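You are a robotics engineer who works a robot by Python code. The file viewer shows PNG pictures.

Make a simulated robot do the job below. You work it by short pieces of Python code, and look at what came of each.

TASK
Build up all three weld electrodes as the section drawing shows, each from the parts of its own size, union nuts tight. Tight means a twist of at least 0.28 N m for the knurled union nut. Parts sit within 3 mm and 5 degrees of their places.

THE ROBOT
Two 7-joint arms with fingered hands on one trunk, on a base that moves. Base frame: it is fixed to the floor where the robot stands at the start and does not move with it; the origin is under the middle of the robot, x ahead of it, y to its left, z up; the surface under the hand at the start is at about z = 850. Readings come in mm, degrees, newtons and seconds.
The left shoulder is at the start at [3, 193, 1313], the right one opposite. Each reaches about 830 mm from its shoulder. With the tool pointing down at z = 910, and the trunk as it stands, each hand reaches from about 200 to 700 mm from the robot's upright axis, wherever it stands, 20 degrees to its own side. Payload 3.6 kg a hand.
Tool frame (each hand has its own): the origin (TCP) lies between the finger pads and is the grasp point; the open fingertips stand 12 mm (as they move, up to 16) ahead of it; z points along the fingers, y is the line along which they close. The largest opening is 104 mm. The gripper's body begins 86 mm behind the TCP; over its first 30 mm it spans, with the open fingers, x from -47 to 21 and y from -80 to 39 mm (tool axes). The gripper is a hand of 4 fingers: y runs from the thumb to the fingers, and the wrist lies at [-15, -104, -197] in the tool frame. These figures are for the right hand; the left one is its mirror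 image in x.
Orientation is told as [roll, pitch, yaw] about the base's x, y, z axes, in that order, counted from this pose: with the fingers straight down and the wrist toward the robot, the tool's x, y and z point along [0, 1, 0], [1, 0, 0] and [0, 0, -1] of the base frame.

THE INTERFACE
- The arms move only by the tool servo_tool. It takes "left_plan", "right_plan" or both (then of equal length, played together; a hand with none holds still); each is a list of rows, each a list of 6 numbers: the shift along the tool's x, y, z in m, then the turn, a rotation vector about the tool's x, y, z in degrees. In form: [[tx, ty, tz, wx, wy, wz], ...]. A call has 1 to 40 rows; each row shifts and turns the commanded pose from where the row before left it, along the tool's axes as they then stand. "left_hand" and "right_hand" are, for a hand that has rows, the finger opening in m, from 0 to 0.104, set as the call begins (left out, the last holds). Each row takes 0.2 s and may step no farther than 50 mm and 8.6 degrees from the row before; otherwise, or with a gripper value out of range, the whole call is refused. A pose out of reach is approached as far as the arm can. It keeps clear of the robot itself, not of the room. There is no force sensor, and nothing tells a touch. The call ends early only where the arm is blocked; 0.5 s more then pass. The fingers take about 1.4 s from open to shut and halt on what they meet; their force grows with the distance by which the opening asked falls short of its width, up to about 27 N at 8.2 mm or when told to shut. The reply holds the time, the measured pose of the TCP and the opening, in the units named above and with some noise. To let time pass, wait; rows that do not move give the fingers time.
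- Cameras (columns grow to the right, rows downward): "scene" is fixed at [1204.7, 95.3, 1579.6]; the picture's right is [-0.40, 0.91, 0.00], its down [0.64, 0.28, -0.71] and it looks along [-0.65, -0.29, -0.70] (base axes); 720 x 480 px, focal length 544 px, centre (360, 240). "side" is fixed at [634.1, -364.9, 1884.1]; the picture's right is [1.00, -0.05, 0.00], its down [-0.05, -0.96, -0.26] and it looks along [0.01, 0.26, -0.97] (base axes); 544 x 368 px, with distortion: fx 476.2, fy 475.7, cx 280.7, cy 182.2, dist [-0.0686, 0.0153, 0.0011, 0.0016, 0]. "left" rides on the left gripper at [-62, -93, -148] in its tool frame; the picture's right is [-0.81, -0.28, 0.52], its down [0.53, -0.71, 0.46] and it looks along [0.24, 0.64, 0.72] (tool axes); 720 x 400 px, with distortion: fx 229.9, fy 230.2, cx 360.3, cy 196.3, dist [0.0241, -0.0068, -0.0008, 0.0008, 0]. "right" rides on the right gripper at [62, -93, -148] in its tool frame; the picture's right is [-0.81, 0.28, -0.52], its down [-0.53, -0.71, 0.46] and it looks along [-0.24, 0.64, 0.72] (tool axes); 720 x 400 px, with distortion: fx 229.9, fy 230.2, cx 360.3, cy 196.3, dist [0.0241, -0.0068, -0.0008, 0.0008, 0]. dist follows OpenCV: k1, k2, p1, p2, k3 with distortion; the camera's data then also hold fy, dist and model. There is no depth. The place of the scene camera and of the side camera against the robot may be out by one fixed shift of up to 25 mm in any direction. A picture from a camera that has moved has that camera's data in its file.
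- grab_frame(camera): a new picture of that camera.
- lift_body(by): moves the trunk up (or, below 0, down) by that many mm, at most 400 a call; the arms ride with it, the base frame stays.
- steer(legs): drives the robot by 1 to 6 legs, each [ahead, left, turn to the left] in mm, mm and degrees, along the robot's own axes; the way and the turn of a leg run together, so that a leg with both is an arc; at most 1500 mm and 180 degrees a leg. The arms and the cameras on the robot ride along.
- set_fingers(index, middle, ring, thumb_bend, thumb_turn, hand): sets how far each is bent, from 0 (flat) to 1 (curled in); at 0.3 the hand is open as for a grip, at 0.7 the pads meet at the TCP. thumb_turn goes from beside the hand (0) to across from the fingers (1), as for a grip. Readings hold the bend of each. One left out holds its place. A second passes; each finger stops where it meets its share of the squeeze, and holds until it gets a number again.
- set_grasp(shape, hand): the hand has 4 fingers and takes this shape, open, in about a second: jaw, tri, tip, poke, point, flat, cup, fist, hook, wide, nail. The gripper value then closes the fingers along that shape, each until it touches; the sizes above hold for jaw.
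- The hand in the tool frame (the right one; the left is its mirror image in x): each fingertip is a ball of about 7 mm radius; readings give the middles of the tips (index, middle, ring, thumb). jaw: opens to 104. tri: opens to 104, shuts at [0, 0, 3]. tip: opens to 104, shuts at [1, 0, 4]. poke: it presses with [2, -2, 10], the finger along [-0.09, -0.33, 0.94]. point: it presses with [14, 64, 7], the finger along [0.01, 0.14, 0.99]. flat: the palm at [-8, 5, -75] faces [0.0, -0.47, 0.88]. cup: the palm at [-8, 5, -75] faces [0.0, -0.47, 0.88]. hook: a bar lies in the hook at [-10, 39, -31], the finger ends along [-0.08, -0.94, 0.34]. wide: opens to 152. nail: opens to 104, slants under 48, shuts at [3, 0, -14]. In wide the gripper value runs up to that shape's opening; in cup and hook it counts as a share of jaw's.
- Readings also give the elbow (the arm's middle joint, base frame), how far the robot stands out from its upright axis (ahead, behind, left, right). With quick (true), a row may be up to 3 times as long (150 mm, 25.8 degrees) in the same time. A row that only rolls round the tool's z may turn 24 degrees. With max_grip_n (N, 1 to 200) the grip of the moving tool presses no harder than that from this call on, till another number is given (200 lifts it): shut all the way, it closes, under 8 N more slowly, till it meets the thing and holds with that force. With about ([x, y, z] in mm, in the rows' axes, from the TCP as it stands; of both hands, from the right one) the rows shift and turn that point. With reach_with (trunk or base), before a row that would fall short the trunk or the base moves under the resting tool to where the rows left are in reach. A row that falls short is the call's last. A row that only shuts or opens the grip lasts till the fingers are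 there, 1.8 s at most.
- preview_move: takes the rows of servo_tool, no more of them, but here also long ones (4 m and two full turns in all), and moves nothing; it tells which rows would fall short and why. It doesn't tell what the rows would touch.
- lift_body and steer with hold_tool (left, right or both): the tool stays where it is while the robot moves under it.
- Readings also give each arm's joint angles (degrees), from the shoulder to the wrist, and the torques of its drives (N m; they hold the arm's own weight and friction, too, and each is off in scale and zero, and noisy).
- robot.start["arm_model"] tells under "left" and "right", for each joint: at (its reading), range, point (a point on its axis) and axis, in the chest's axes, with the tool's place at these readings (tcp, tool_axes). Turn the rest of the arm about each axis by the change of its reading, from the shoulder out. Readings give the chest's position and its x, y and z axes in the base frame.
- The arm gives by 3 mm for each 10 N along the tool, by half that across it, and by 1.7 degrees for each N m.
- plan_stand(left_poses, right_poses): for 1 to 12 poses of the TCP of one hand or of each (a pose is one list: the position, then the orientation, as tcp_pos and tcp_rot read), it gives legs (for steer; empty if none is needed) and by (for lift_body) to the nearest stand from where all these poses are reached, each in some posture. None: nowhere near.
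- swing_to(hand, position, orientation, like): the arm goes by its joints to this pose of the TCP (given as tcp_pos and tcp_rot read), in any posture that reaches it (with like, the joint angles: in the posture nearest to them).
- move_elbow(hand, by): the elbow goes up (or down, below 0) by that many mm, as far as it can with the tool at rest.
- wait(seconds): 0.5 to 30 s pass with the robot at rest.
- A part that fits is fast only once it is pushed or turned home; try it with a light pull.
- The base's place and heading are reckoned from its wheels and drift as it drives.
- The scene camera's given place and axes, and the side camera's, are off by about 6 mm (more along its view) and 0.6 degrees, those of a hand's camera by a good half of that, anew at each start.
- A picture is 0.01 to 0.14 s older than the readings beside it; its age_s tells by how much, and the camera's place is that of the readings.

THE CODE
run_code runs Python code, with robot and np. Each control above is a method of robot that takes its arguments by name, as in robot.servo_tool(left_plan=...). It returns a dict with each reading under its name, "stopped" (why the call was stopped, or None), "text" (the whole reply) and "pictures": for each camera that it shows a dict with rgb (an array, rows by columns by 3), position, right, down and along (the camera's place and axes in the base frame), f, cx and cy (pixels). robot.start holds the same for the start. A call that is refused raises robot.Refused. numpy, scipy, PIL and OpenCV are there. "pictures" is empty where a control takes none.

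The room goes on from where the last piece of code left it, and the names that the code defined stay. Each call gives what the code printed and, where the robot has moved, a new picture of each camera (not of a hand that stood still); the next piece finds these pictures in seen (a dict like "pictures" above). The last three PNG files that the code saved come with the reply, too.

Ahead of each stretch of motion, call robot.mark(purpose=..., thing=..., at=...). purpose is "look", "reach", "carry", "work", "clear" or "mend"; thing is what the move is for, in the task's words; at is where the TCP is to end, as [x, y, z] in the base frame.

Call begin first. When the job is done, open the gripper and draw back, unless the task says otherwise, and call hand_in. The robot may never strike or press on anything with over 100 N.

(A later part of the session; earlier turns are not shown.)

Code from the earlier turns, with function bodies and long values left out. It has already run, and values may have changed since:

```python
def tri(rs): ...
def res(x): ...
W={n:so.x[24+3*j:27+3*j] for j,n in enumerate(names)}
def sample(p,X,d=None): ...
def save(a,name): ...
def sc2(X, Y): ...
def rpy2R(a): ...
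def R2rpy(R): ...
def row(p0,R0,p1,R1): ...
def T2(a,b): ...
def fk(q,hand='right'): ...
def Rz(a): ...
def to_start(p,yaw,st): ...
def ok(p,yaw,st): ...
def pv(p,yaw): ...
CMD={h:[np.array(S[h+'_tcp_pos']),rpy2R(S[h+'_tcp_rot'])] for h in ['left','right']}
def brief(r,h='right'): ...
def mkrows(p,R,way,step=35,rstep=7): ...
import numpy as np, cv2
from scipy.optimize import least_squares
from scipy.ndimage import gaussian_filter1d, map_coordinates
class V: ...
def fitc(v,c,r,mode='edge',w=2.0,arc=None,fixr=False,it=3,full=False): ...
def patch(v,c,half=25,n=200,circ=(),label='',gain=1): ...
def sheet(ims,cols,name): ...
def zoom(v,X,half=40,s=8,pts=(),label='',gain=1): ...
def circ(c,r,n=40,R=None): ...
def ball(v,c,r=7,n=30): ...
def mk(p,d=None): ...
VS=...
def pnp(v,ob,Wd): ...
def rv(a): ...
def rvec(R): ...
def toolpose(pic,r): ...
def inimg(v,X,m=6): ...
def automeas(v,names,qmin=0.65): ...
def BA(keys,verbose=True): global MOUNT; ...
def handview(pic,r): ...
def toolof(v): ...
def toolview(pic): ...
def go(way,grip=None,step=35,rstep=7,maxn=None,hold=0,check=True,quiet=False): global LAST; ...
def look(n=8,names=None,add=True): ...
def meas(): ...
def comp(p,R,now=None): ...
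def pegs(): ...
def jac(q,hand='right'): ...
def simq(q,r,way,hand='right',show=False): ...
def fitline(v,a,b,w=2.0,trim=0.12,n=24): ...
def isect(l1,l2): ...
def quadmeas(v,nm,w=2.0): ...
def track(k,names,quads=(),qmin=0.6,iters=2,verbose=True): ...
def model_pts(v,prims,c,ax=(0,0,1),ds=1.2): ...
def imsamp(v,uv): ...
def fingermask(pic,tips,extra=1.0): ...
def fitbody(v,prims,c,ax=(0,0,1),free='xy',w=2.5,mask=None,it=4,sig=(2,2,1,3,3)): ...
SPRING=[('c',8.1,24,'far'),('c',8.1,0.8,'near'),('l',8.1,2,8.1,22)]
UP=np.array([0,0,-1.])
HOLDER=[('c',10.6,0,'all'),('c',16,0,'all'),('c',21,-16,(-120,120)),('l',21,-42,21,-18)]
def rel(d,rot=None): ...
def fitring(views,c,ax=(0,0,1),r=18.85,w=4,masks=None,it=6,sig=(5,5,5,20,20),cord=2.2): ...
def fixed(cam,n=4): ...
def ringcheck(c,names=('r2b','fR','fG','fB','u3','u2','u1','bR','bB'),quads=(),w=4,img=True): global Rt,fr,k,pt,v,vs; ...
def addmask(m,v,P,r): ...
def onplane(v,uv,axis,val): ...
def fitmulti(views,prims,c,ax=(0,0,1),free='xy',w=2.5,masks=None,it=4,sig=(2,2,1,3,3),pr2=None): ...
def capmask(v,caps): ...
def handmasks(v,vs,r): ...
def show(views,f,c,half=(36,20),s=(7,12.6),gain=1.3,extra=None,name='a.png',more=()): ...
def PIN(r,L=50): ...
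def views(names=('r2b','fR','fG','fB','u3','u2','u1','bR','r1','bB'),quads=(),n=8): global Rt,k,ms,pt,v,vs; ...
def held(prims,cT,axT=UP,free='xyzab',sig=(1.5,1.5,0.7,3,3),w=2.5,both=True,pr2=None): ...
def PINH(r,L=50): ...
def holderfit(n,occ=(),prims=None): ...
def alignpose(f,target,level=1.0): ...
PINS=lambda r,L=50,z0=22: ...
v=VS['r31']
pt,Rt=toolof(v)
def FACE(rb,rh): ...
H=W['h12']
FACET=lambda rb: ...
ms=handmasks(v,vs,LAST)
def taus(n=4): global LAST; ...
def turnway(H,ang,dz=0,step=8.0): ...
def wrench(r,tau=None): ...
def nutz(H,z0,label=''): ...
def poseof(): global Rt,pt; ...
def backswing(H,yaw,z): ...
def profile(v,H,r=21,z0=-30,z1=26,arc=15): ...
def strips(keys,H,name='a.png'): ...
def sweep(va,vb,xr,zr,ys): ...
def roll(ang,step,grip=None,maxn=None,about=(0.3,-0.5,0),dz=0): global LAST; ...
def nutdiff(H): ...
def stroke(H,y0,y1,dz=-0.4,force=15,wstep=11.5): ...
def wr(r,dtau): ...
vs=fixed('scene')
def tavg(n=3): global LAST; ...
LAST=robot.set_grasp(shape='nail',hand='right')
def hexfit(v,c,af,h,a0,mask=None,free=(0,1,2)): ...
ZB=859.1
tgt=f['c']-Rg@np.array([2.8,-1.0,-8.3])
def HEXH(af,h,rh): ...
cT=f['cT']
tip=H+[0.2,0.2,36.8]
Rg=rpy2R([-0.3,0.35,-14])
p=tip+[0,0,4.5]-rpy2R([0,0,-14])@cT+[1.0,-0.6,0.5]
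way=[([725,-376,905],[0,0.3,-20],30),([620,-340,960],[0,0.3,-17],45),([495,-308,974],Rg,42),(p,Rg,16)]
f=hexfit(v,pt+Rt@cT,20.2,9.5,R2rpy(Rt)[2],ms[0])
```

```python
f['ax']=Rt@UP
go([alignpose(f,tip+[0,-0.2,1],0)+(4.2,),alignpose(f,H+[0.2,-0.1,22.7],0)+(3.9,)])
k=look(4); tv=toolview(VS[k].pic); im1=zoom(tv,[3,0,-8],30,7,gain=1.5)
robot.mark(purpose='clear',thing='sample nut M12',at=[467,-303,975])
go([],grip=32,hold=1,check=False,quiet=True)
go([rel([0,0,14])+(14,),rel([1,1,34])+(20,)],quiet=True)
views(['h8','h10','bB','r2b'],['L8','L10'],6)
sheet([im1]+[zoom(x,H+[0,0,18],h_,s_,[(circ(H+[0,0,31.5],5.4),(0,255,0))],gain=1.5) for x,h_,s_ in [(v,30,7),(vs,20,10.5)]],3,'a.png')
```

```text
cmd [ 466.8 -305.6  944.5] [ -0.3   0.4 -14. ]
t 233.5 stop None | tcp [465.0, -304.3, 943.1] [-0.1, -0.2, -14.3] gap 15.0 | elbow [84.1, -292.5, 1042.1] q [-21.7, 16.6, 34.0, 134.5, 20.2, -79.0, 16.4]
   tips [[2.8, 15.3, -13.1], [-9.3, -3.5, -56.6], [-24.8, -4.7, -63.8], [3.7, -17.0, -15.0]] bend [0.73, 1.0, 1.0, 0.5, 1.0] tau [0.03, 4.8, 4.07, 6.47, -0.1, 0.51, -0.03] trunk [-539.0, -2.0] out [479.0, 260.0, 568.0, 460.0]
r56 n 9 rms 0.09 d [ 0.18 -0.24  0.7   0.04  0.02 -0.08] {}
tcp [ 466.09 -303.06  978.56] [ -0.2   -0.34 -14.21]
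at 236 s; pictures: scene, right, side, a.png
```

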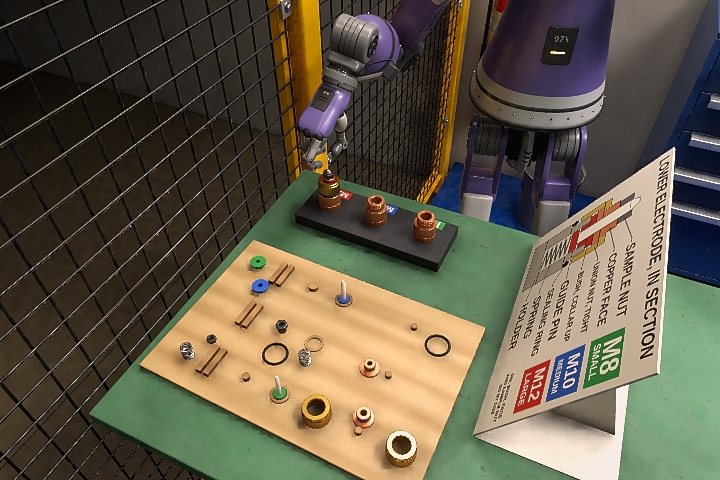

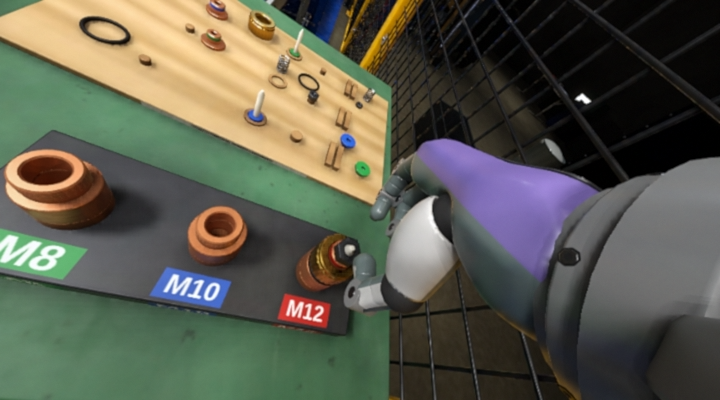

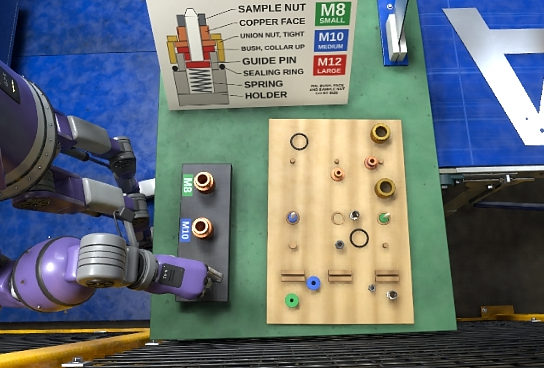

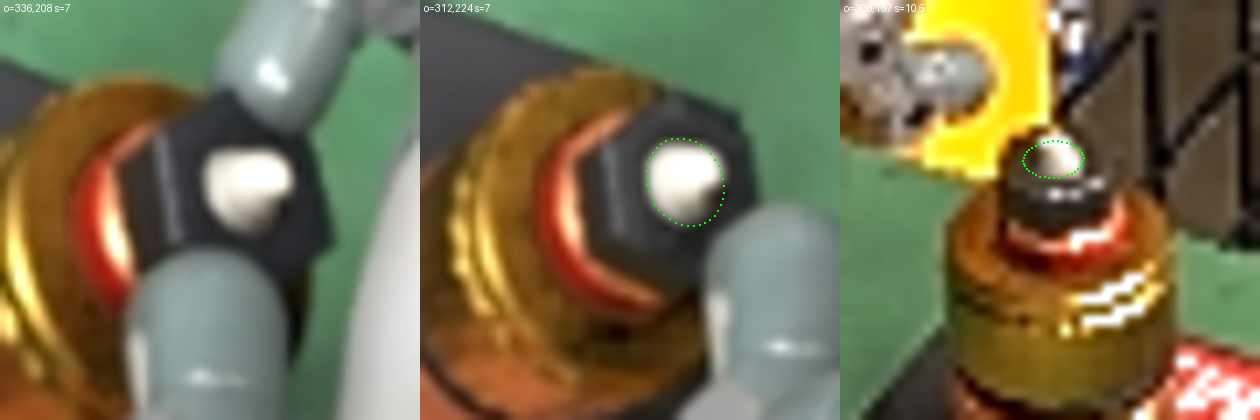

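```python
mid=([620,-220,975],[0,0,0])
for hn,yaws in [('h10',[10,20,30,40,55]),('h8',[-45,-30,15,30,45,60])]:
    for yw in yaws:
        o=simq(LAST['right_joint angles'],LAST,[mid,(W[hn]+[0,0,60],[0,0,yw]),(W[hn]+[0,0,8],[0,0,yw])])
        print(hn,yw,'hi q',np.round(o[1][0]).astype(int).tolist(),np.round(o[1][1]).astype(int).tolist(),'lo q',np.round(o[2][0]).astype(int).tolist(),np.round(o[2][1]).astype(int).tolist())
print(W['s2'],W['r2b'],W['pB'],W['fB'],W['u3'])
```

```text
h10 10 hi q [-16, 25, 23, 143, 29, -88, 12] [132, -320, 1045] lo q [-20, 21, 19, 136, 24, -77, 8] [105, -306, 1043]
h10 20 hi q [-17, 28, 25, 141, 38, -84, 3] [134, -335, 1054] lo q [-20, 24, 21, 134, 34, -75, -2] [109, -320, 1049]
h10 30 hi q [-17, 31, 27, 138, 48, -83, -6] [139, -348, 1063] lo q [-20, 27, 23, 132, 43, -74, -12] [117, -333, 1056]
h10 40 hi q [-17, 34, 28, 134, 56, -82, -16] [147, -360, 1071] lo q [-19, 30, 24, 129, 52, -74, -22] [127, -345, 1062]
h10 55 hi q [-15, 38, 28, 129, 67, -83, -30] [165, -374, 1082] lo q [-17, 34, 23, 123, 63, -77, -37] [148, -361, 1071]
h8 -45 hi q [8, 4, -17, 135, -37, -120, 54] [210, -168, 1003] lo q [1, 5, -16, 129, -35, -110, 61] [177, -179, 1001]
h8 -30 hi q [4, 8, -15, 139, -27, -114, 46] [198, -195, 1003] lo q [-2, 9, -15, 133, -26, -103, 52] [165, -208, 1003]
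h8 15 hi q [-3, 22, -1, 143, 14, -94, 18] [184, -281, 1024] lo q [-10, 21, -2, 137, 11, -82, 17] [151, -283, 1025]
h8 30 hi q [-4, 27, 3, 141, 29, -89, 7] [190, -307, 1036] lo q [-10, 25, 1, 135, 25, -78, 3] [159, -304, 1034]
h8 45 hi q [-3, 32, 6, 137, 44, -86, -6] [202, -329, 1049] lo q [-8, 29, 3, 131, 39, -77, -11] [175, -323, 1044]
h8 60 hi q [-1, 36, 6, 132, 56, -85, -19] [219, -344, 1062] lo q [-5, 33, 3, 127, 52, -77, -26] [195, -336, 1054]
[ 797.3  -182.87  883.89] [ 802.63 -232.85  862.8 ] [ 662.85 -179.9   910.85] [847.56 -62.89 875.86] [ 869.71 -126.32  883.03]
at 236 s; pictures: none, as the robot has not moved
```

```python
robot.mark(purpose='reach',thing='spring',at=[798,-186,865])
Rg=rpy2R([0,0,15]); p=np.r_[W['s2'][:2],890]-Rg@np.array([3,-1.3,0])
go([([520,-285,980],[0,0,-8]),([670,-232,960],[0,0,6],48),(p+[-18,-6,28],Rg,40),(p+[1.5,-1,-2],Rg,17)],grip=30)
views(['u2','u3','fB','fG','r1'])
f=fitmulti([v],SPRING,np.r_[W['s2'][:2],859.3],free='xy',masks=ms,w=1.8); print(f['c'],W['s2'],f['n'],f['inl'],Rt.T@(f['c']-pt))
sheet([zoom(x,f['c']+[0,0,12],h_,s_,[(model_pts(x,SPRING,f['c'])[0],(0,255,0))],gain=1.2) for x,h_,s_ in [(v,28,8),(vs,20,11.2)]],2,'a.png')
```

```text
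cmd [ 800.8 -186.4  888. ] [ 0.  0. 15.]
t 238.9 stop None | tcp [799.9, -184.7, 891.1] [0.1, -0.3, 14.7] gap 30.6 | elbow [414.8, -226.4, 1126.1] q [49.4, 23.5, -5.0, 43.2, 30.8, -51.7, -17.0]
   tips [[1.8, 21.9, -13.3], [-8.4, -2.8, -47.0], [-25.0, -6.8, -56.5], [2.4, -22.6, -15.4]] bend [0.7, 0.93, 0.95, 0.5, 1.0] tau [15.76, 3.91, 2.67, 6.85, 0.16, 0.7, 0.04] trunk [-539.0, -2.0] out [664.0, 260.0, 568.0, 451.0]
r57 n 3 rms 0.15 d [ 0.1   0.43 -0.5   0.08 -0.04 -0.18] {}
tcp [ 799.61 -184.78  891.51] [ 0.04 -0.38 14.91]
[ 797.29 -182.9   859.3 ] [ 797.3  -182.87  883.89] [53] 0.6037735849056604 [ 2.4  -1.97 32.2 ]
at 239 s; pictures: scene, right, side, a.png
```

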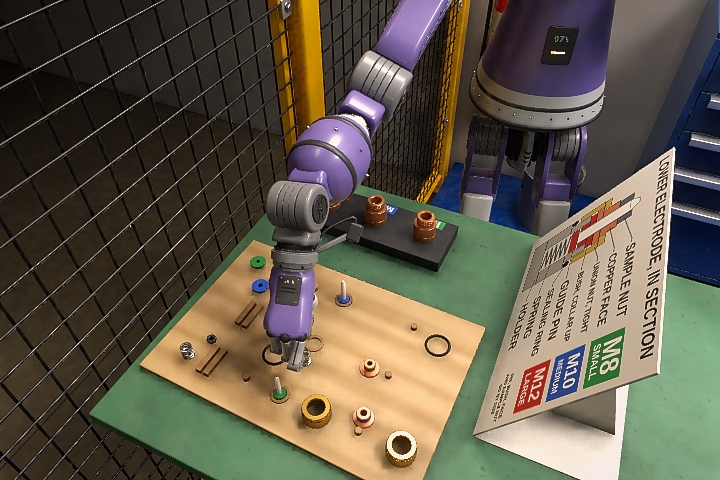

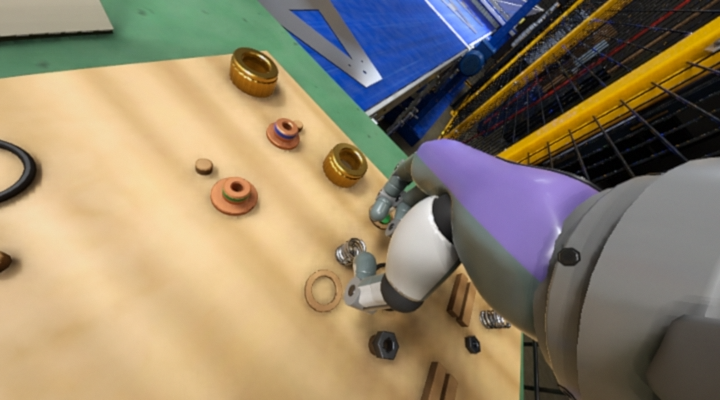

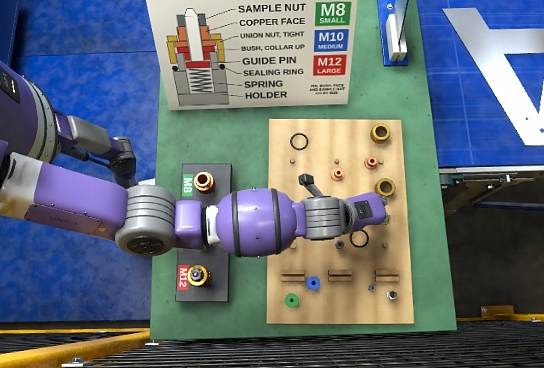

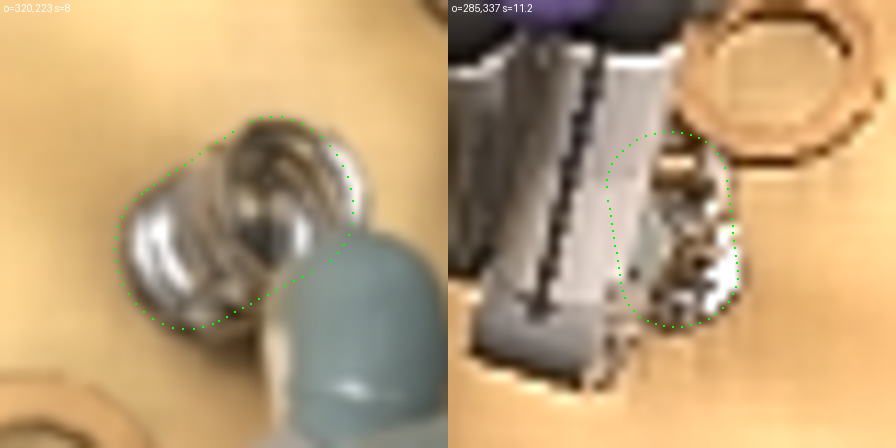

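```python
SPRING=[('c',8.2,25,'far'),('c',8.2,0.8,'near'),('l',8.2,2,8.2,23)]
c=f['c']+[0.2,-0.4,0]; tgt=c-Rg@np.array([3.0,-1.2,5.0]); print(tgt)
go([comp(tgt,Rg,(pt,Rt))],step=12,quiet=True)
go([],grip=0,maxn=5,hold=1,check=False)
views(['u2','fB','fG'],n=4); cT=Rt.T@(c-pt); print('cT at grip',cT)
H=W['h10']; robot.mark(purpose='carry',thing='spring',at=[471,-204,926])
Rg=rpy2R([0,0.3,22]); p=H+[0,0,7]-rpy2R([0,0,22])@cT+[1,-0.5,0.5]
go([rel([0,0,8])+(8,),rel([-6,0,52])+(24,),([720,-190,945],[0,0.3,17],45),([500,-203,952],Rg,45),(p,Rg,17)])
views(['h8','bB','r2b','r1'],['L8','L10'])
f=held(SPRING,cT,UP,free='xy',both=False,w=1.8); print('to go',H-f['c'])
fh=holderfit('h10',[(f['c']+[0,0,1],f['c']+[0,0,24],9.5)])
sheet([zoom(x,f['c']+[0,0,3],h_,s_,[(model_pts(x,SPRING,f['c'])[0],(0,255,0)),(model_pts(x,HOLDER[:2],H)[0],(0,255,255))],gain=1.4) for x,h_,s_ in [(v,32,8),(vs,20,12.8)]],2,'a.png')
```

```text
[ 799.43 -185.89  864.3 ]
cmd [ 800.6 -187.5  860.8] [-0.   0.4 15.1]
t 241.5 stop None | tcp [798.5, -185.7, 863.2] [0.1, 0.1, 15.3] gap 12.4 | elbow [422.2, -216.4, 1135.9] q [52.3, 22.1, -5.1, 32.9, 32.7, -45.7, -22.5]
   tips [[3.0, 13.3, -13.1], [-8.9, -3.0, -50.5], [-26.0, -6.6, -59.4], [2.8, -14.4, -15.5]] bend [0.73, 0.96, 0.98, 0.5, 1.0] tau [15.77, 3.24, 1.85, 6.33, 0.23, 0.61, 0.0] trunk [-539.0, -2.0] out [656.0, 260.0, 568.0, 454.0]
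r58 n 2 rms 0.12 d [ 0.37  0.15  0.02  0.16 -0.01 -0.12] {}
tcp [ 799.42 -185.73  863.39] [ 0.03 -0.01 15.43]
cT at grip [ 2.85 -1.21  4.09]
cmd [ 473.9 -203.5  939.8] [ 0.   0.3 22. ]
t 244.5 stop None | tcp [471.0, -201.4, 939.5] [-0.2, -0.3, 22.1] gap 12.3 | elbow [113.9, -335.1, 1062.7] q [-21.6, 27.2, 21.2, 134.2, 36.3, -72.7, -1.6]
   tips [[3.0, 13.3, -13.1], [-9.6, -1.4, -56.5], [-24.8, -4.9, -63.9], [2.8, -14.4, -15.5]] bend [0.73, 1.0, 1.0, 0.5, 1.0] tau [1.85, 5.03, 3.93, 5.62, 0.09, 0.62, 0.01] trunk [-539.0, -2.0] out [480.0, 260.0, 568.0, 414.0]
r59 n 10 rms 0.17 d [ 0.91 -0.75  0.48 -0.02 -0.    0.  ] {'h8': [0.2, -0.6]}
tcp [ 472.37 -201.95  939.81] [-0.24 -0.31 22.06]
held [ 469.95 -199.99  935.7 ] tool [ 2.74 -1.54  4.09] [0.0, 0.0, -1.0] [48] 0.54
to go [ 0.75 -0.84 -7.47]
holder fit-map [ 0.31 -0.01  0.  ] [147] 0.84 tool [ 1.59 -0.91 11.57]
at 245 s; pictures: scene, right, side, a.png
```

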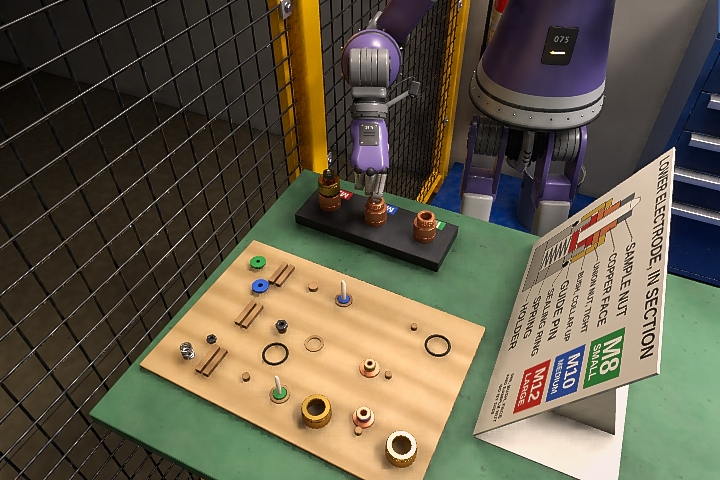

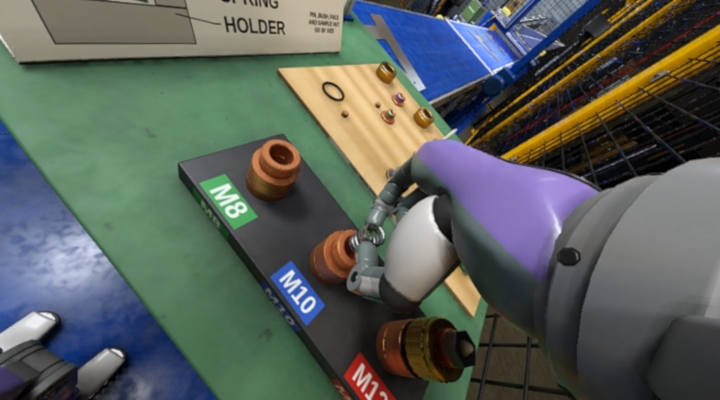

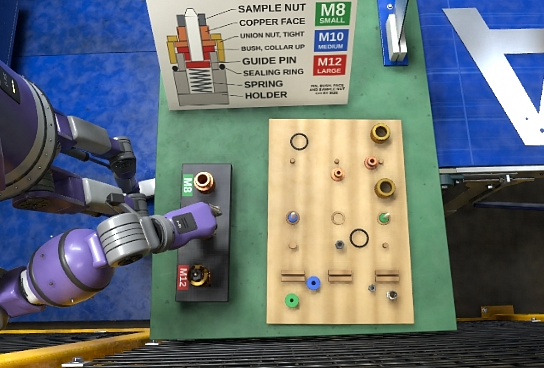

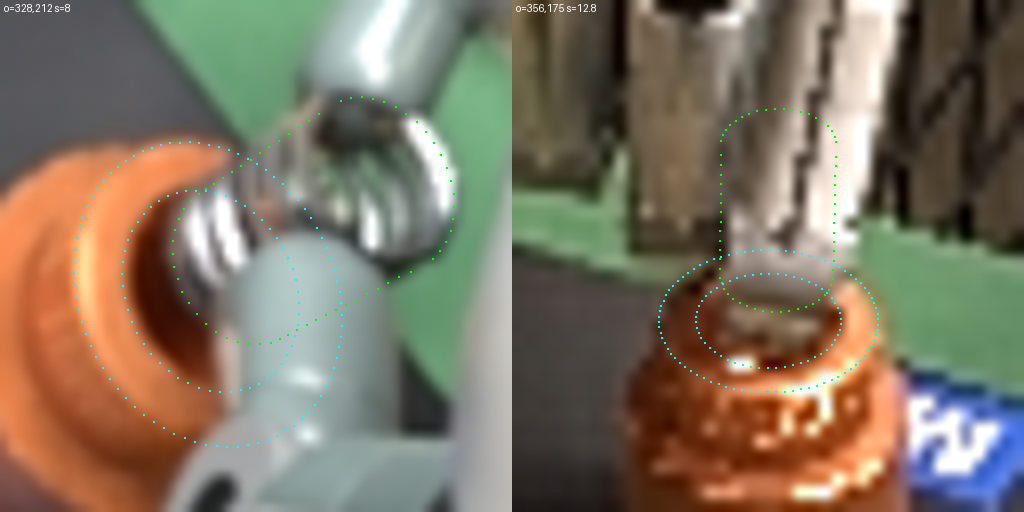

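```python
f['ax']=Rt@UP
go([alignpose(f,H+[0.3,-0.2,2],0)+(5.5,),alignpose(f,H+[0.3,-0.2,-8.6],0)+(5.5,)],quiet=True)
k=look(4); tv=toolview(VS[k].pic); im1=zoom(tv,[3,0,-5],30,7,gain=1.5)
robot.mark(purpose='clear',thing='spring',at=CMD['right'][0].tolist())
go([],grip=30,hold=1,check=False,quiet=True)
k=look(4); tv=toolview(VS[k].pic); im2=zoom(tv,[3,0,-5],30,7,gain=1.5)
sd=fixed('side'); vs=fixed('scene'); f2=fitring([vs,sd],W['r2b'],w=4); print('ring now',f2['c'],f2['ax'],f2['n'])
sheet([im1,im2],2,'a.png')
```

```text
ring now [ 804.55 -232.76  861.88] [-0.01 -0.    1.  ] [72, 72]
at 247 s; pictures: scene, right, side, a.png
```

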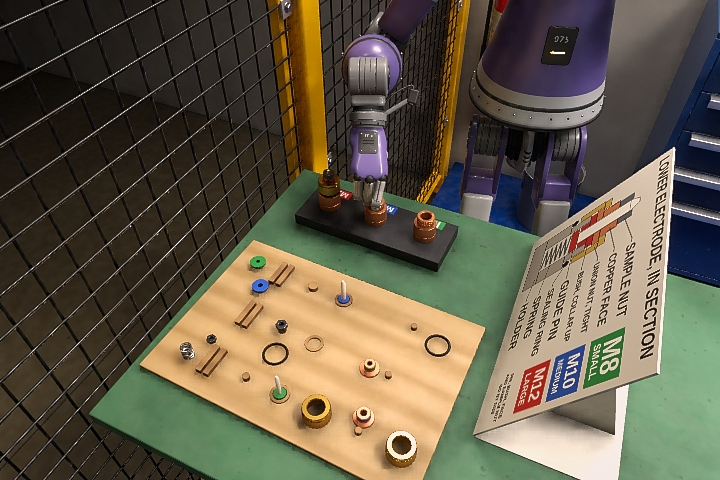

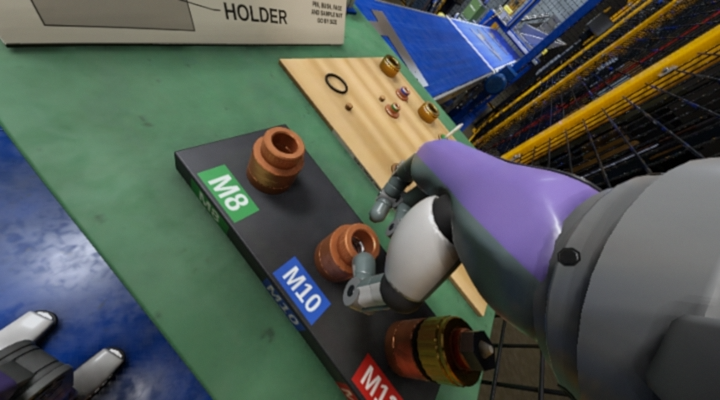

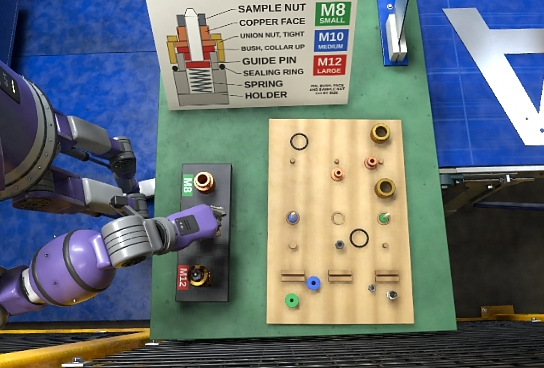

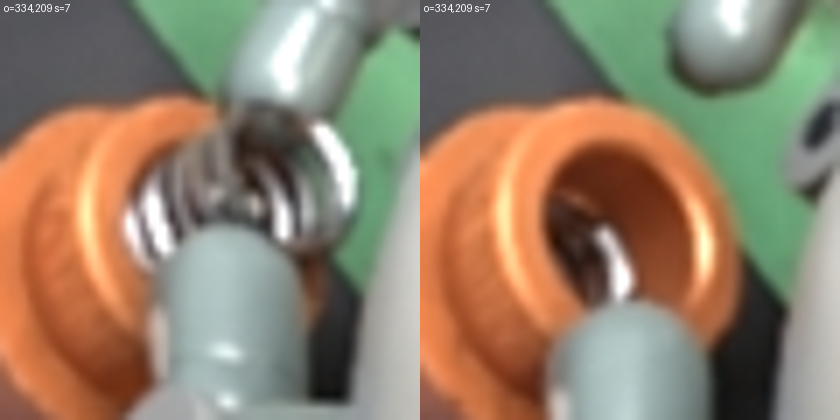

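```python
W['r2b']=np.array([804.5,-232.7,861.4])
robot.mark(purpose='reach',thing='sealing ring',at=[805,-233,852])
Rg=rpy2R([0,0,-20]); p=np.r_[W['r2b'][:2],868]-Rg@np.array([1.5,-0.6,0])
go([rel([2,0,16])+(16,),([520,-208,950],[0,0,14]),([680,-222,935],[0,0,-6],48),(p+[-14,2,28],Rg,42),(p+[1.5,-1,-3],Rg,16)],grip=48)
views(['u3','u2','fB','fG'])
fr=fitring([v,vs],W['r2b'],w=3,masks=ms,sig=(5,5,0.2,1,1)); o=fitc(v,W['r2b'],18.8,'ridge',fixr=True); print(fr['c'],fr['n'],o,'tool',Rt.T@(fr['c']-pt))
sheet([zoom(v,fr['c'],40,6,[(fr['P'],(255,0,0))],gain=1.4)],1,'a.png')
```

```text
cmd [ 806.1 -235.3  865. ] [  0.   0. -20.]
t 250.5 stop None | tcp [803.6, -233.8, 867.6] [0.3, -0.3, -20.0] gap 48.1 | elbow [415.1, -204.4, 1122.9] q [50.2, 19.3, 0.5, 38.0, -2.0, -49.3, 26.2]
   tips [[1.0, 31.0, -13.7], [-8.8, -4.2, -47.0], [-25.0, -6.8, -55.1], [1.1, -32.4, -14.2]] bend [0.6, 0.93, 0.95, 0.38, 1.0] tau [15.54, 3.18, 1.63, 6.94, -0.23, 0.65, 0.01] trunk [-539.0, -2.0] out [654.0, 260.0, 568.0, 483.0]
r62 n 1 rms 0.00 d [ 0.19  0.    0.22 -0.01  0.03  0.  ] {}
tcp [ 803.86 -233.92  867.39] [  0.2   -0.32 -20.08]
[ 804.32 -233.24  861.58] [63, 72] (array([ 803.68, -232.27,  861.4 ]), 18.8, np.float64(0.7222222222222222)) tool [0.77 0.16 5.82]
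at 251 s; pictures: scene, right, side, a.png
```

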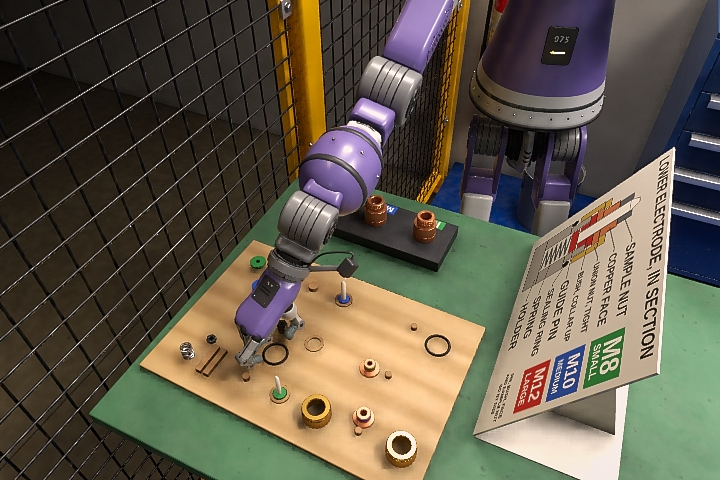

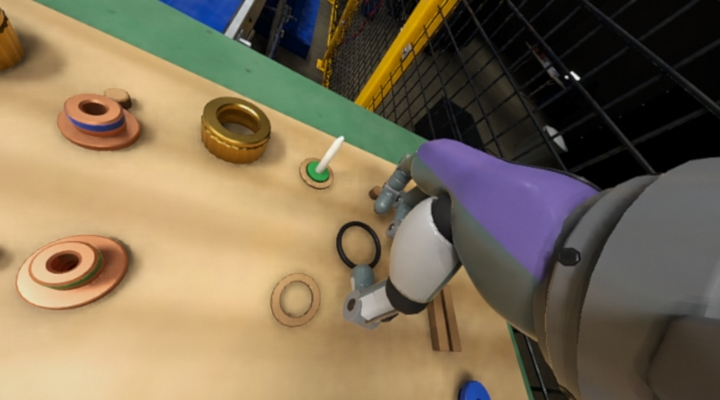

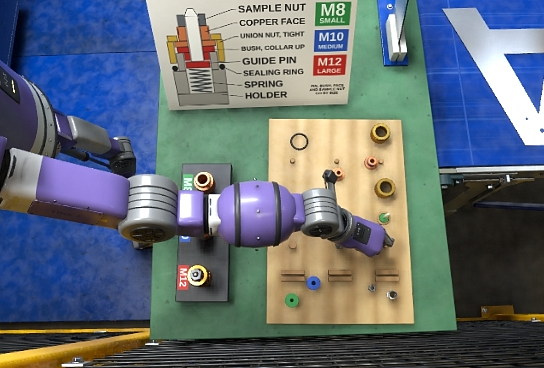

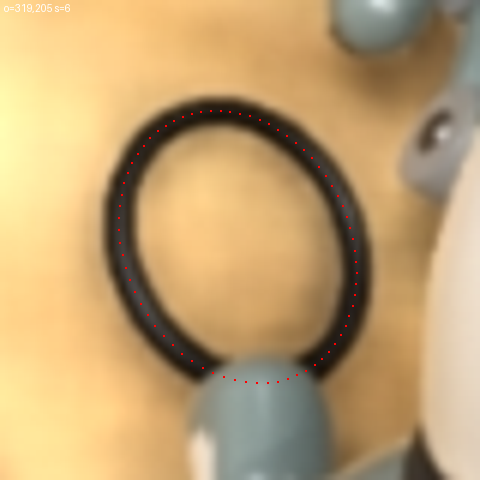

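```python
tgt=fr['c']-Rg@np.array([1.2,-0.6,-9.7]); print(tgt)
go([comp(tgt+[0,0,5],Rg,(pt,Rt))+(6,),comp(tgt,Rg,(pt,Rt))+(2.5,)])
go([],grip=0,maxn=5,hold=1,check=False)
if LAST['right_finger_gap']>38: go([],hold=3,check=False)
robot.mark(purpose='carry',thing='sealing ring',at=[471,-202,906])
go([rel([0,0,24])+(8,)])
RT=np.array([1.0,-0.6,-9.5]); ringcheck(None,['u3','u2','fB','fG'])
```

```text
[ 804.47 -234.58  851.88]
cmd [ 806.7 -236.   849.5] [ -0.2   0.3 -19.9]
t 251.9 stop None | tcp [804.2, -234.4, 852.2] [0.0, 0.2, -20.1] gap 47.7 | elbow [425.8, -201.7, 1132.3] q [52.9, 18.9, 0.0, 30.5, -2.9, -44.7, 26.7]
   tips [[1.0, 31.0, -13.7], [-8.8, -4.2, -47.0], [-25.0, -6.8, -55.1], [1.1, -32.4, -14.2]] bend [0.6, 0.93, 0.95, 0.39, 1.0] tau [14.94, 2.97, 1.37, 5.69, -0.21, 0.41, -0.06] trunk [-539.0, -2.0] out [654.0, 260.0, 568.0, 483.0]
cmd [ 806.7 -236.   849.5] [ -0.2   0.3 -19.9]
t 252.6 stop None | tcp [805.5, -234.2, 852.5] [-0.1, 0.1, -20.1] gap 39.0 | elbow [425.8, -201.7, 1132.3] q [52.8, 18.9, 0.0, 30.4, -2.9, -44.5, 26.7]
   tips [[2.3, 24.7, -14.0], [-8.8, -4.2, -47.0], [-25.0, -6.8, -55.1], [1.0, -26.6, -14.9]] bend [0.67, 0.93, 0.95, 0.43, 1.0] tau [15.54, 2.82, 1.5, 6.21, -0.07, 0.26, -0.03] trunk [-539.0, -2.0] out [652.0, 260.0, 568.0, 483.0]
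cmd [ 806.7 -236.   849.5] [ -0.2   0.3 -19.9]
t 253.5 stop None | tcp [805.2, -234.2, 852.4] [-0.1, 0.1, -20.1] gap 36.0 | elbow [424.9, -199.5, 1132.3] q [52.8, 18.9, 0.0, 30.5, -2.9, -44.6, 26.7]
   tips [[2.3, 24.7, -14.0], [-9.5, -2.7, -54.2], [-25.0, -6.1, -61.9], [2.2, -25.5, -15.3]] bend [0.68, 0.98, 1.0, 0.47, 1.0] tau [15.29, 2.88, 1.5, 6.48, -0.12, 0.47, -0.06] trunk [-539.0, -2.0] out [651.0, 260.0, 568.0, 483.0]
cmd [ 806.7 -236.   873.5] [ -0.2   0.3 -19.9]
t 254.5 stop None | tcp [804.6, -234.9, 876.1] [-0.1, 0.1, -20.1] gap 35.4 | elbow [418.4, -207.2, 1124.5] q [50.5, 19.5, 0.6, 39.2, -1.9, -51.1, 25.8]
   tips [[2.3, 24.7, -14.0], [-8.7, -2.3, -57.1], [-25.6, -5.0, -64.9], [2.2, -25.5, -15.3]] bend [0.68, 1.0, 1.0, 0.47, 1.0] tau [15.88, 3.81, 2.12, 6.49, -0.1, 0.6, -0.06] trunk [-539.0, -2.0] out [652.0, 260.0, 568.0, 484.0]
r63 n 1 rms 0.00 d [-0.1  -0.03 -0.12  0.01 -0.02  0.  ] {}
tcp [ 805.04 -235.    876.28] [ -0.12   0.02 -20.12] ring [ 806.1  -234.04  885.26] [65, 67] tool [ 1.26  0.66 -8.99] [ 0.02  0.01 -1.  ]
at 255 s; pictures: scene, right, side, a.png
```

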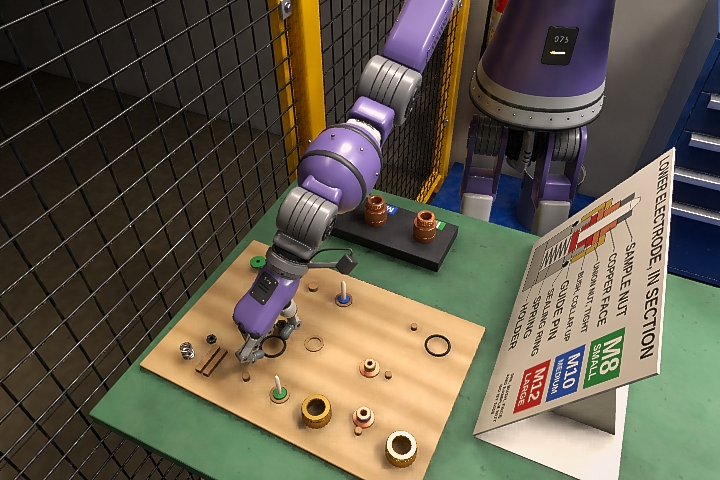

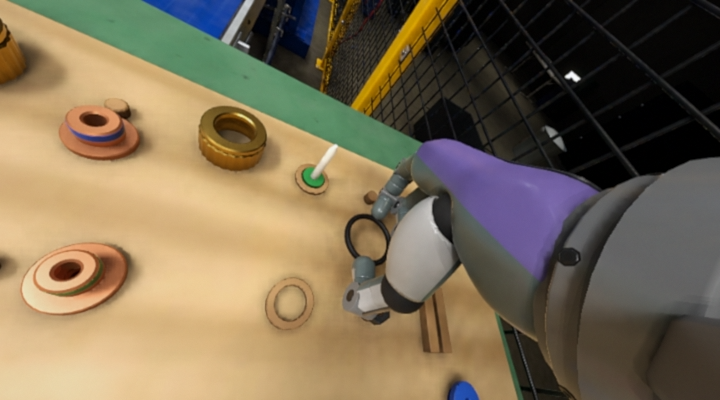

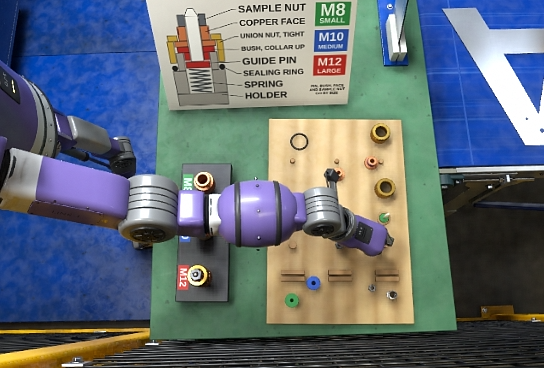

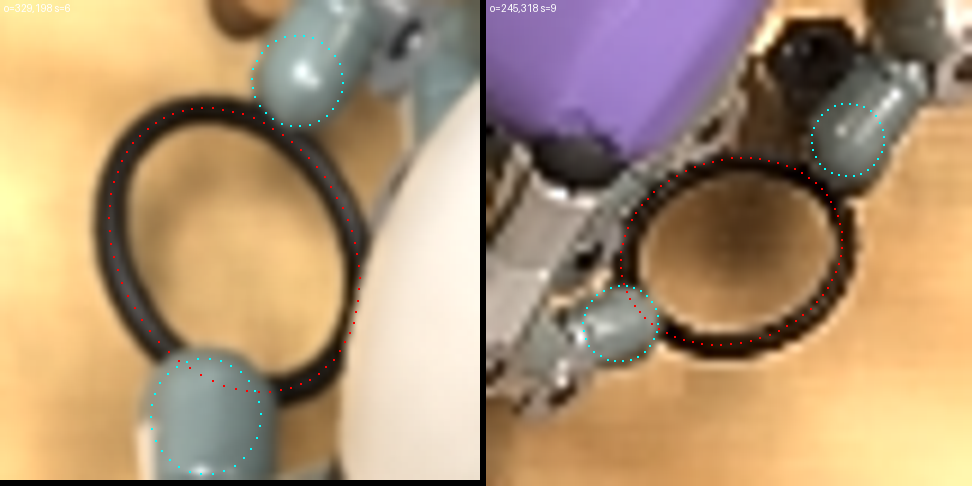

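```python
RT=np.array([1.2,0.3,-9.4]); Rg=rpy2R([-0.1,0.4,-8]); p=H+[0,0,8]-rpy2R([0,0,-8])@RT+[1,-0.7,0.5]
go([([785,-232,905],[0,0.3,-19],30),([680,-222,935],[0,0.3,-14],42),([505,-204,940],Rg,42),(p,Rg,17)])
views(['h8','bB','r1','fG'],['L8'])
def ringonholder(n):
    global fr,f
    fr=fitring([v,vs],pt+Rt@RT,Rt@UP,w=3,masks=ms); cT2=Rt.T@(fr['c']-pt); print('two views',cT2,Rt.T@fr['ax'],fr['n'])
    f=dict(c=fr['c'],cT=cT2,ax=fr['ax'],P=[fr['P'],fr['P']])
    fh=holderfit(n,[(P,P,3.2) for P in fr['P']]); print('to go',W[n]-fr['c'])
    sheet([zoom(x,fr['c'],h_,s_,[(fr['P'],(255,0,0)),(model_pts(x,HOLDER,W[n])[0],(0,255,0))],gain=1.6) for x,h_,s_ in [(v,42,6),(vs,22,11.4)]],2,'a.png')
ringonholder('h10')
```

```text
cmd [ 471.2 -202.7  927.3] [-0.1  0.4 -8. ]
t 257.6 stop None | tcp [468.8, -201.3, 927.7] [-0.2, 0.2, -8.2] gap 35.4 | elbow [98.0, -277.2, 1028.6] q [-18.4, 15.6, 13.2, 137.6, 5.6, -80.8, 24.4]
   tips [[2.3, 24.7, -14.0], [-8.7, -2.3, -57.1], [-25.6, -5.0, -64.9], [2.2, -25.5, -15.3]] bend [0.68, 1.0, 1.0, 0.47, 1.0] tau [2.17, 2.89, 2.98, 6.45, -0.1, 0.54, -0.04] trunk [-539.0, -2.0] out [479.0, 260.0, 568.0, 361.0]
r64 n 6 rms 0.19 d [-0.06 -0.58  0.08 -0.02 -0.02 -0.  ] {'h8': [0.1, -0.6]}
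tcp [ 469.14 -200.89  927.78] [-0.23  0.18 -8.28]
two views [ 1.46  0.53 -9.03] [ 0.07  0.02 -1.  ] [55, 42]
holder fit-map [ 0.47 -0.05  0.  ] [150] 0.71 tool [ 0.3   2.   -0.45]
to go [ 0.79 -1.35 -8.58]
at 258 s; pictures: scene, right, side, a.png
```

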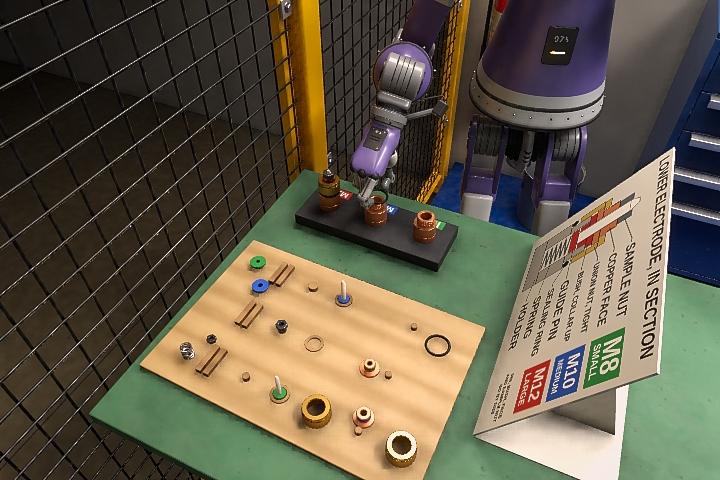

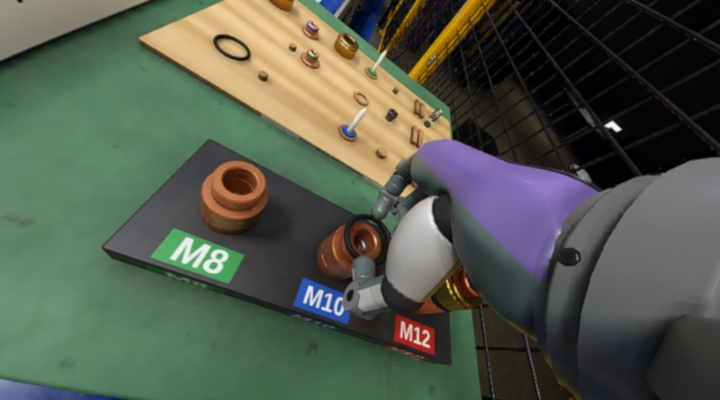

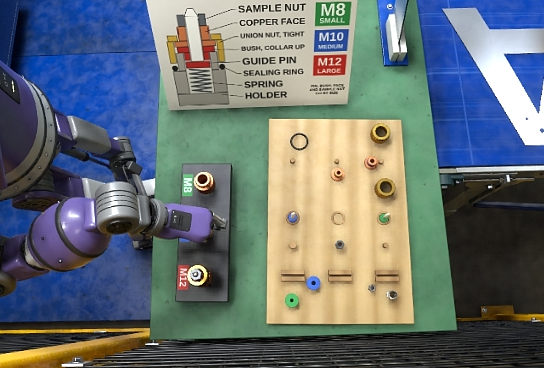

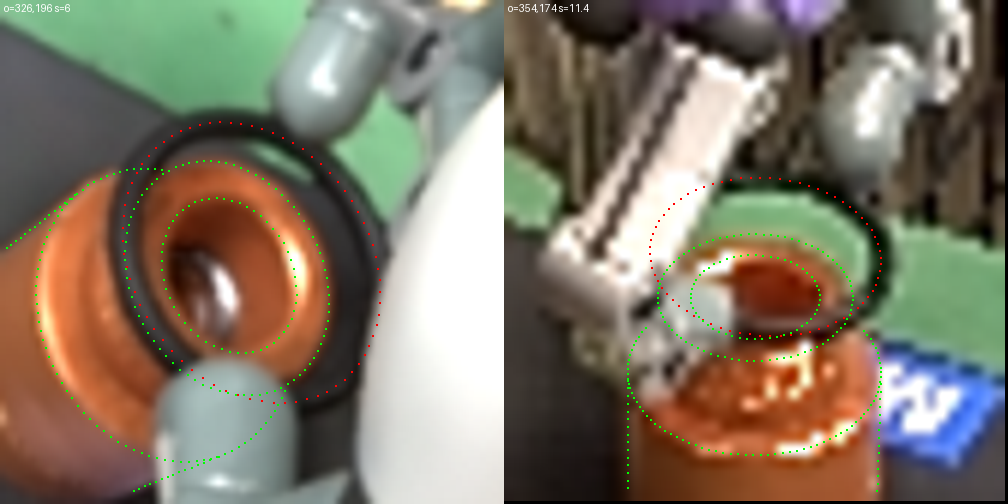

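```python
H=W['h10']+[0.35,0,0]
go([alignpose(f,H+[0,0,4],0.5)+(4.6,),alignpose(f,H+[0,0,-4],0.5)+(2.7,),alignpose(f,H+[0,0,-12.3],0.5)+(4.2,)])
views(['h8','bB','r1','fG'],['L8'],5); print('holder in tool',Rt.T@(H-pt))
sheet([zoom(x,H-[0,0,12],h_,s_,[(circ(H-[0,0,13.7],18.85),(255,0,0))],gain=1.5) for x,h_,s_ in [(v,40,6),(vs,21,11.4)]],2,'a.png')
```

```text
cmd [ 472.5 -203.7  906.4] [ 2.  -0.1 -8. ]
t 259.5 stop None | tcp [470.5, -201.7, 906.3] [1.9, -0.6, -8.3] gap 35.4 | elbow [86.9, -274.2, 1034.9] q [-20.4, 14.5, 13.9, 134.0, 6.7, -73.8, 24.1]
   tips [[2.5, 24.5, -14.4], [-8.7, -2.3, -57.1], [-25.6, -5.0, -64.9], [1.5, -25.6, -15.2]] bend [0.68, 1.0, 1.0, 0.47, 1.0] tau [0.77, 3.53, 3.33, 6.15, -0.16, 0.64, -0.04] trunk [-539.0, -2.0] out [479.0, 260.0, 568.0, 365.0]
r65 n 6 rms 0.09 d [ 0.4  -0.24  0.16 -0.1  -0.07  0.03] {}
tcp [ 471.06 -201.99  906.15] [ 1.9  -0.53 -8.35]
holder in tool [  1.87   0.03 -22.03]
at 259 s; pictures: scene, right, side, a.png
```

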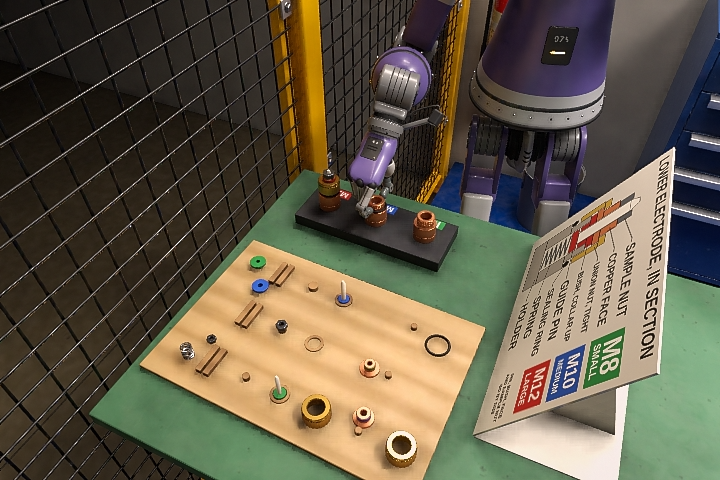

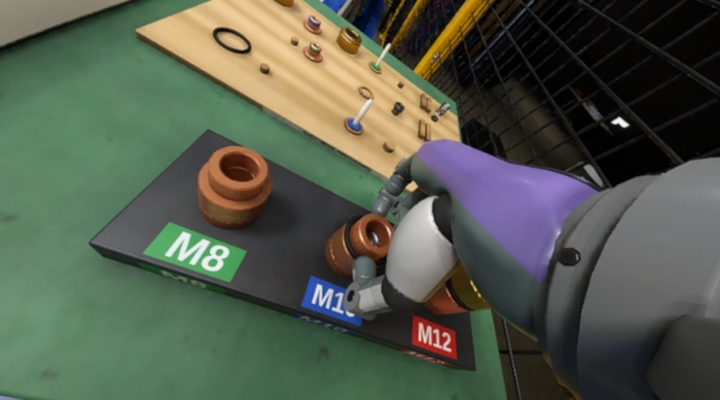

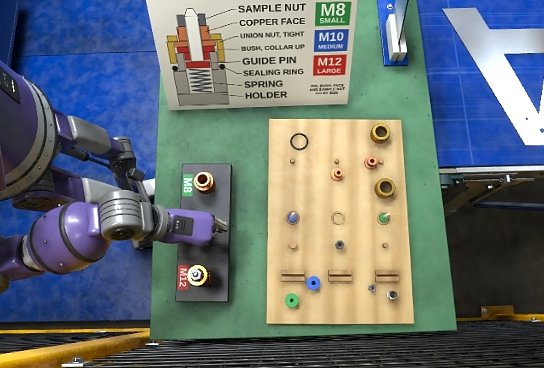

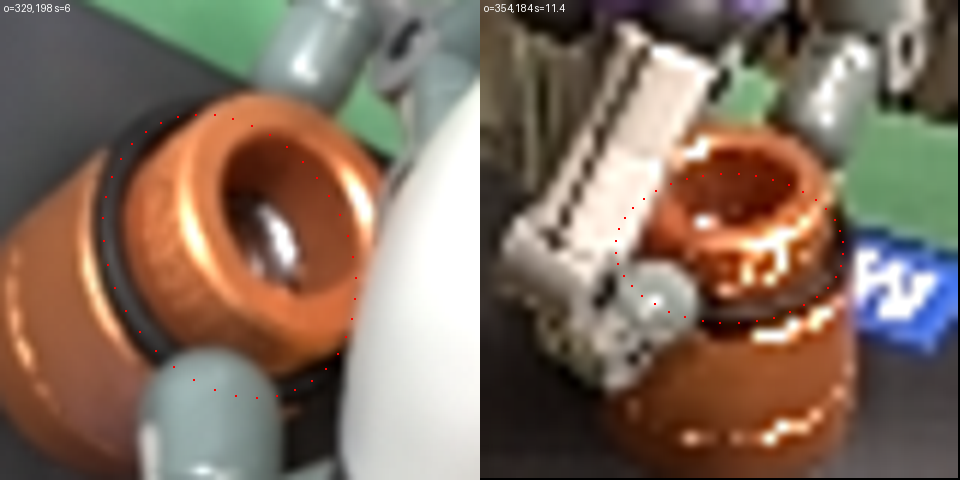

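```python
robot.mark(purpose='clear',thing='sealing ring',at=[471,-202,935])
go([],grip=48,hold=1,check=False,quiet=True)
go([rel([0,0,16])+(16,),([475,-201,940],[0,0,-8],20)],quiet=True)
views(['h8','bB','r1','fG'],['L8'],5); im1=zoom(v,H-[0,0,10],35,6,[(circ(H-[0,0,13.7],18.85),(255,0,0))],gain=1.5)
robot.mark(purpose='reach',thing='guide pin M10',at=[663,-183,880])
Rg=rpy2R([0,0,0]); p=np.r_[W['pB'][:2],908]-Rg@np.array([3,-1,0])
go([([560,-193,942],[0,0,-4],45),(p+[-14,0,18],Rg,45),(p+[1.5,-1,-1],Rg,14)],grip=24)
views(['u3','u2','fB','fG','r1'])
for L in [47,48.5,50]:
    f=fitmulti([v,vs],PIN(3.8,L),np.r_[W['pB'][:2],859.6],free='xy',masks=ms); print(L,f['c'],f['n'],f['inl'],Rt.T@(f['c']-pt))
f=fitmulti([v,vs],PIN(3.8,48.5),np.r_[W['pB'][:2],859.6],free='xy',masks=ms)
show([v,vs],f,f['c']+[0,0,25],half=(30,18),s=(7,11.6),gain=1.0,more=[im1])
```

```text
r66 n 6 rms 0.17 d [ 0.14 -0.35 -0.01 -0.09 -0.11 -0.06] {}
tcp [ 474.03 -200.07  940.4 ] [ 0.09 -0.23 -8.34]
cmd [ 665.4 -183.9  907. ] [0. 0. 0.]
t 264.1 stop None | tcp [663.9, -182.9, 906.6] [0.0, -0.5, 0.0] gap 23.7 | elbow [283.0, -255.2, 1038.1] q [16.9, 22.1, 3.7, 97.1, 13.0, -72.2, 14.4]
   tips [[3.4, 19.3, -12.9], [-9.4, -3.9, -46.7], [-25.8, -7.3, -55.7], [3.1, -19.4, -15.9]] bend [0.71, 0.93, 0.95, 0.5, 1.0] tau [9.55, 3.97, 3.28, 5.96, -0.13, 0.72, -0.05] trunk [-539.0, -2.0] out [532.0, 260.0, 568.0, 393.0]
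r67 n 3 rms 0.07 d [-0.15 -0.69  0.87 -0.07 -0.02  0.18] {}
tcp [ 664.59 -182.16  906.17] [ 0.05 -0.52 -0.18]
47 [ 662.76 -179.59  859.6 ] [82, 42] 0.6935483870967742 [ 2.52 -2.26 46.55]
48.5 [ 662.8 -179.6  859.6] [84, 43] 0.7086614173228346 [ 2.51 -2.23 46.55]
50 [ 662.73 -179.57  859.6 ] [86, 43] 0.6744186046511628 [ 2.54 -2.3  46.55]
at 264 s; pictures: scene, right, side, a.png
```

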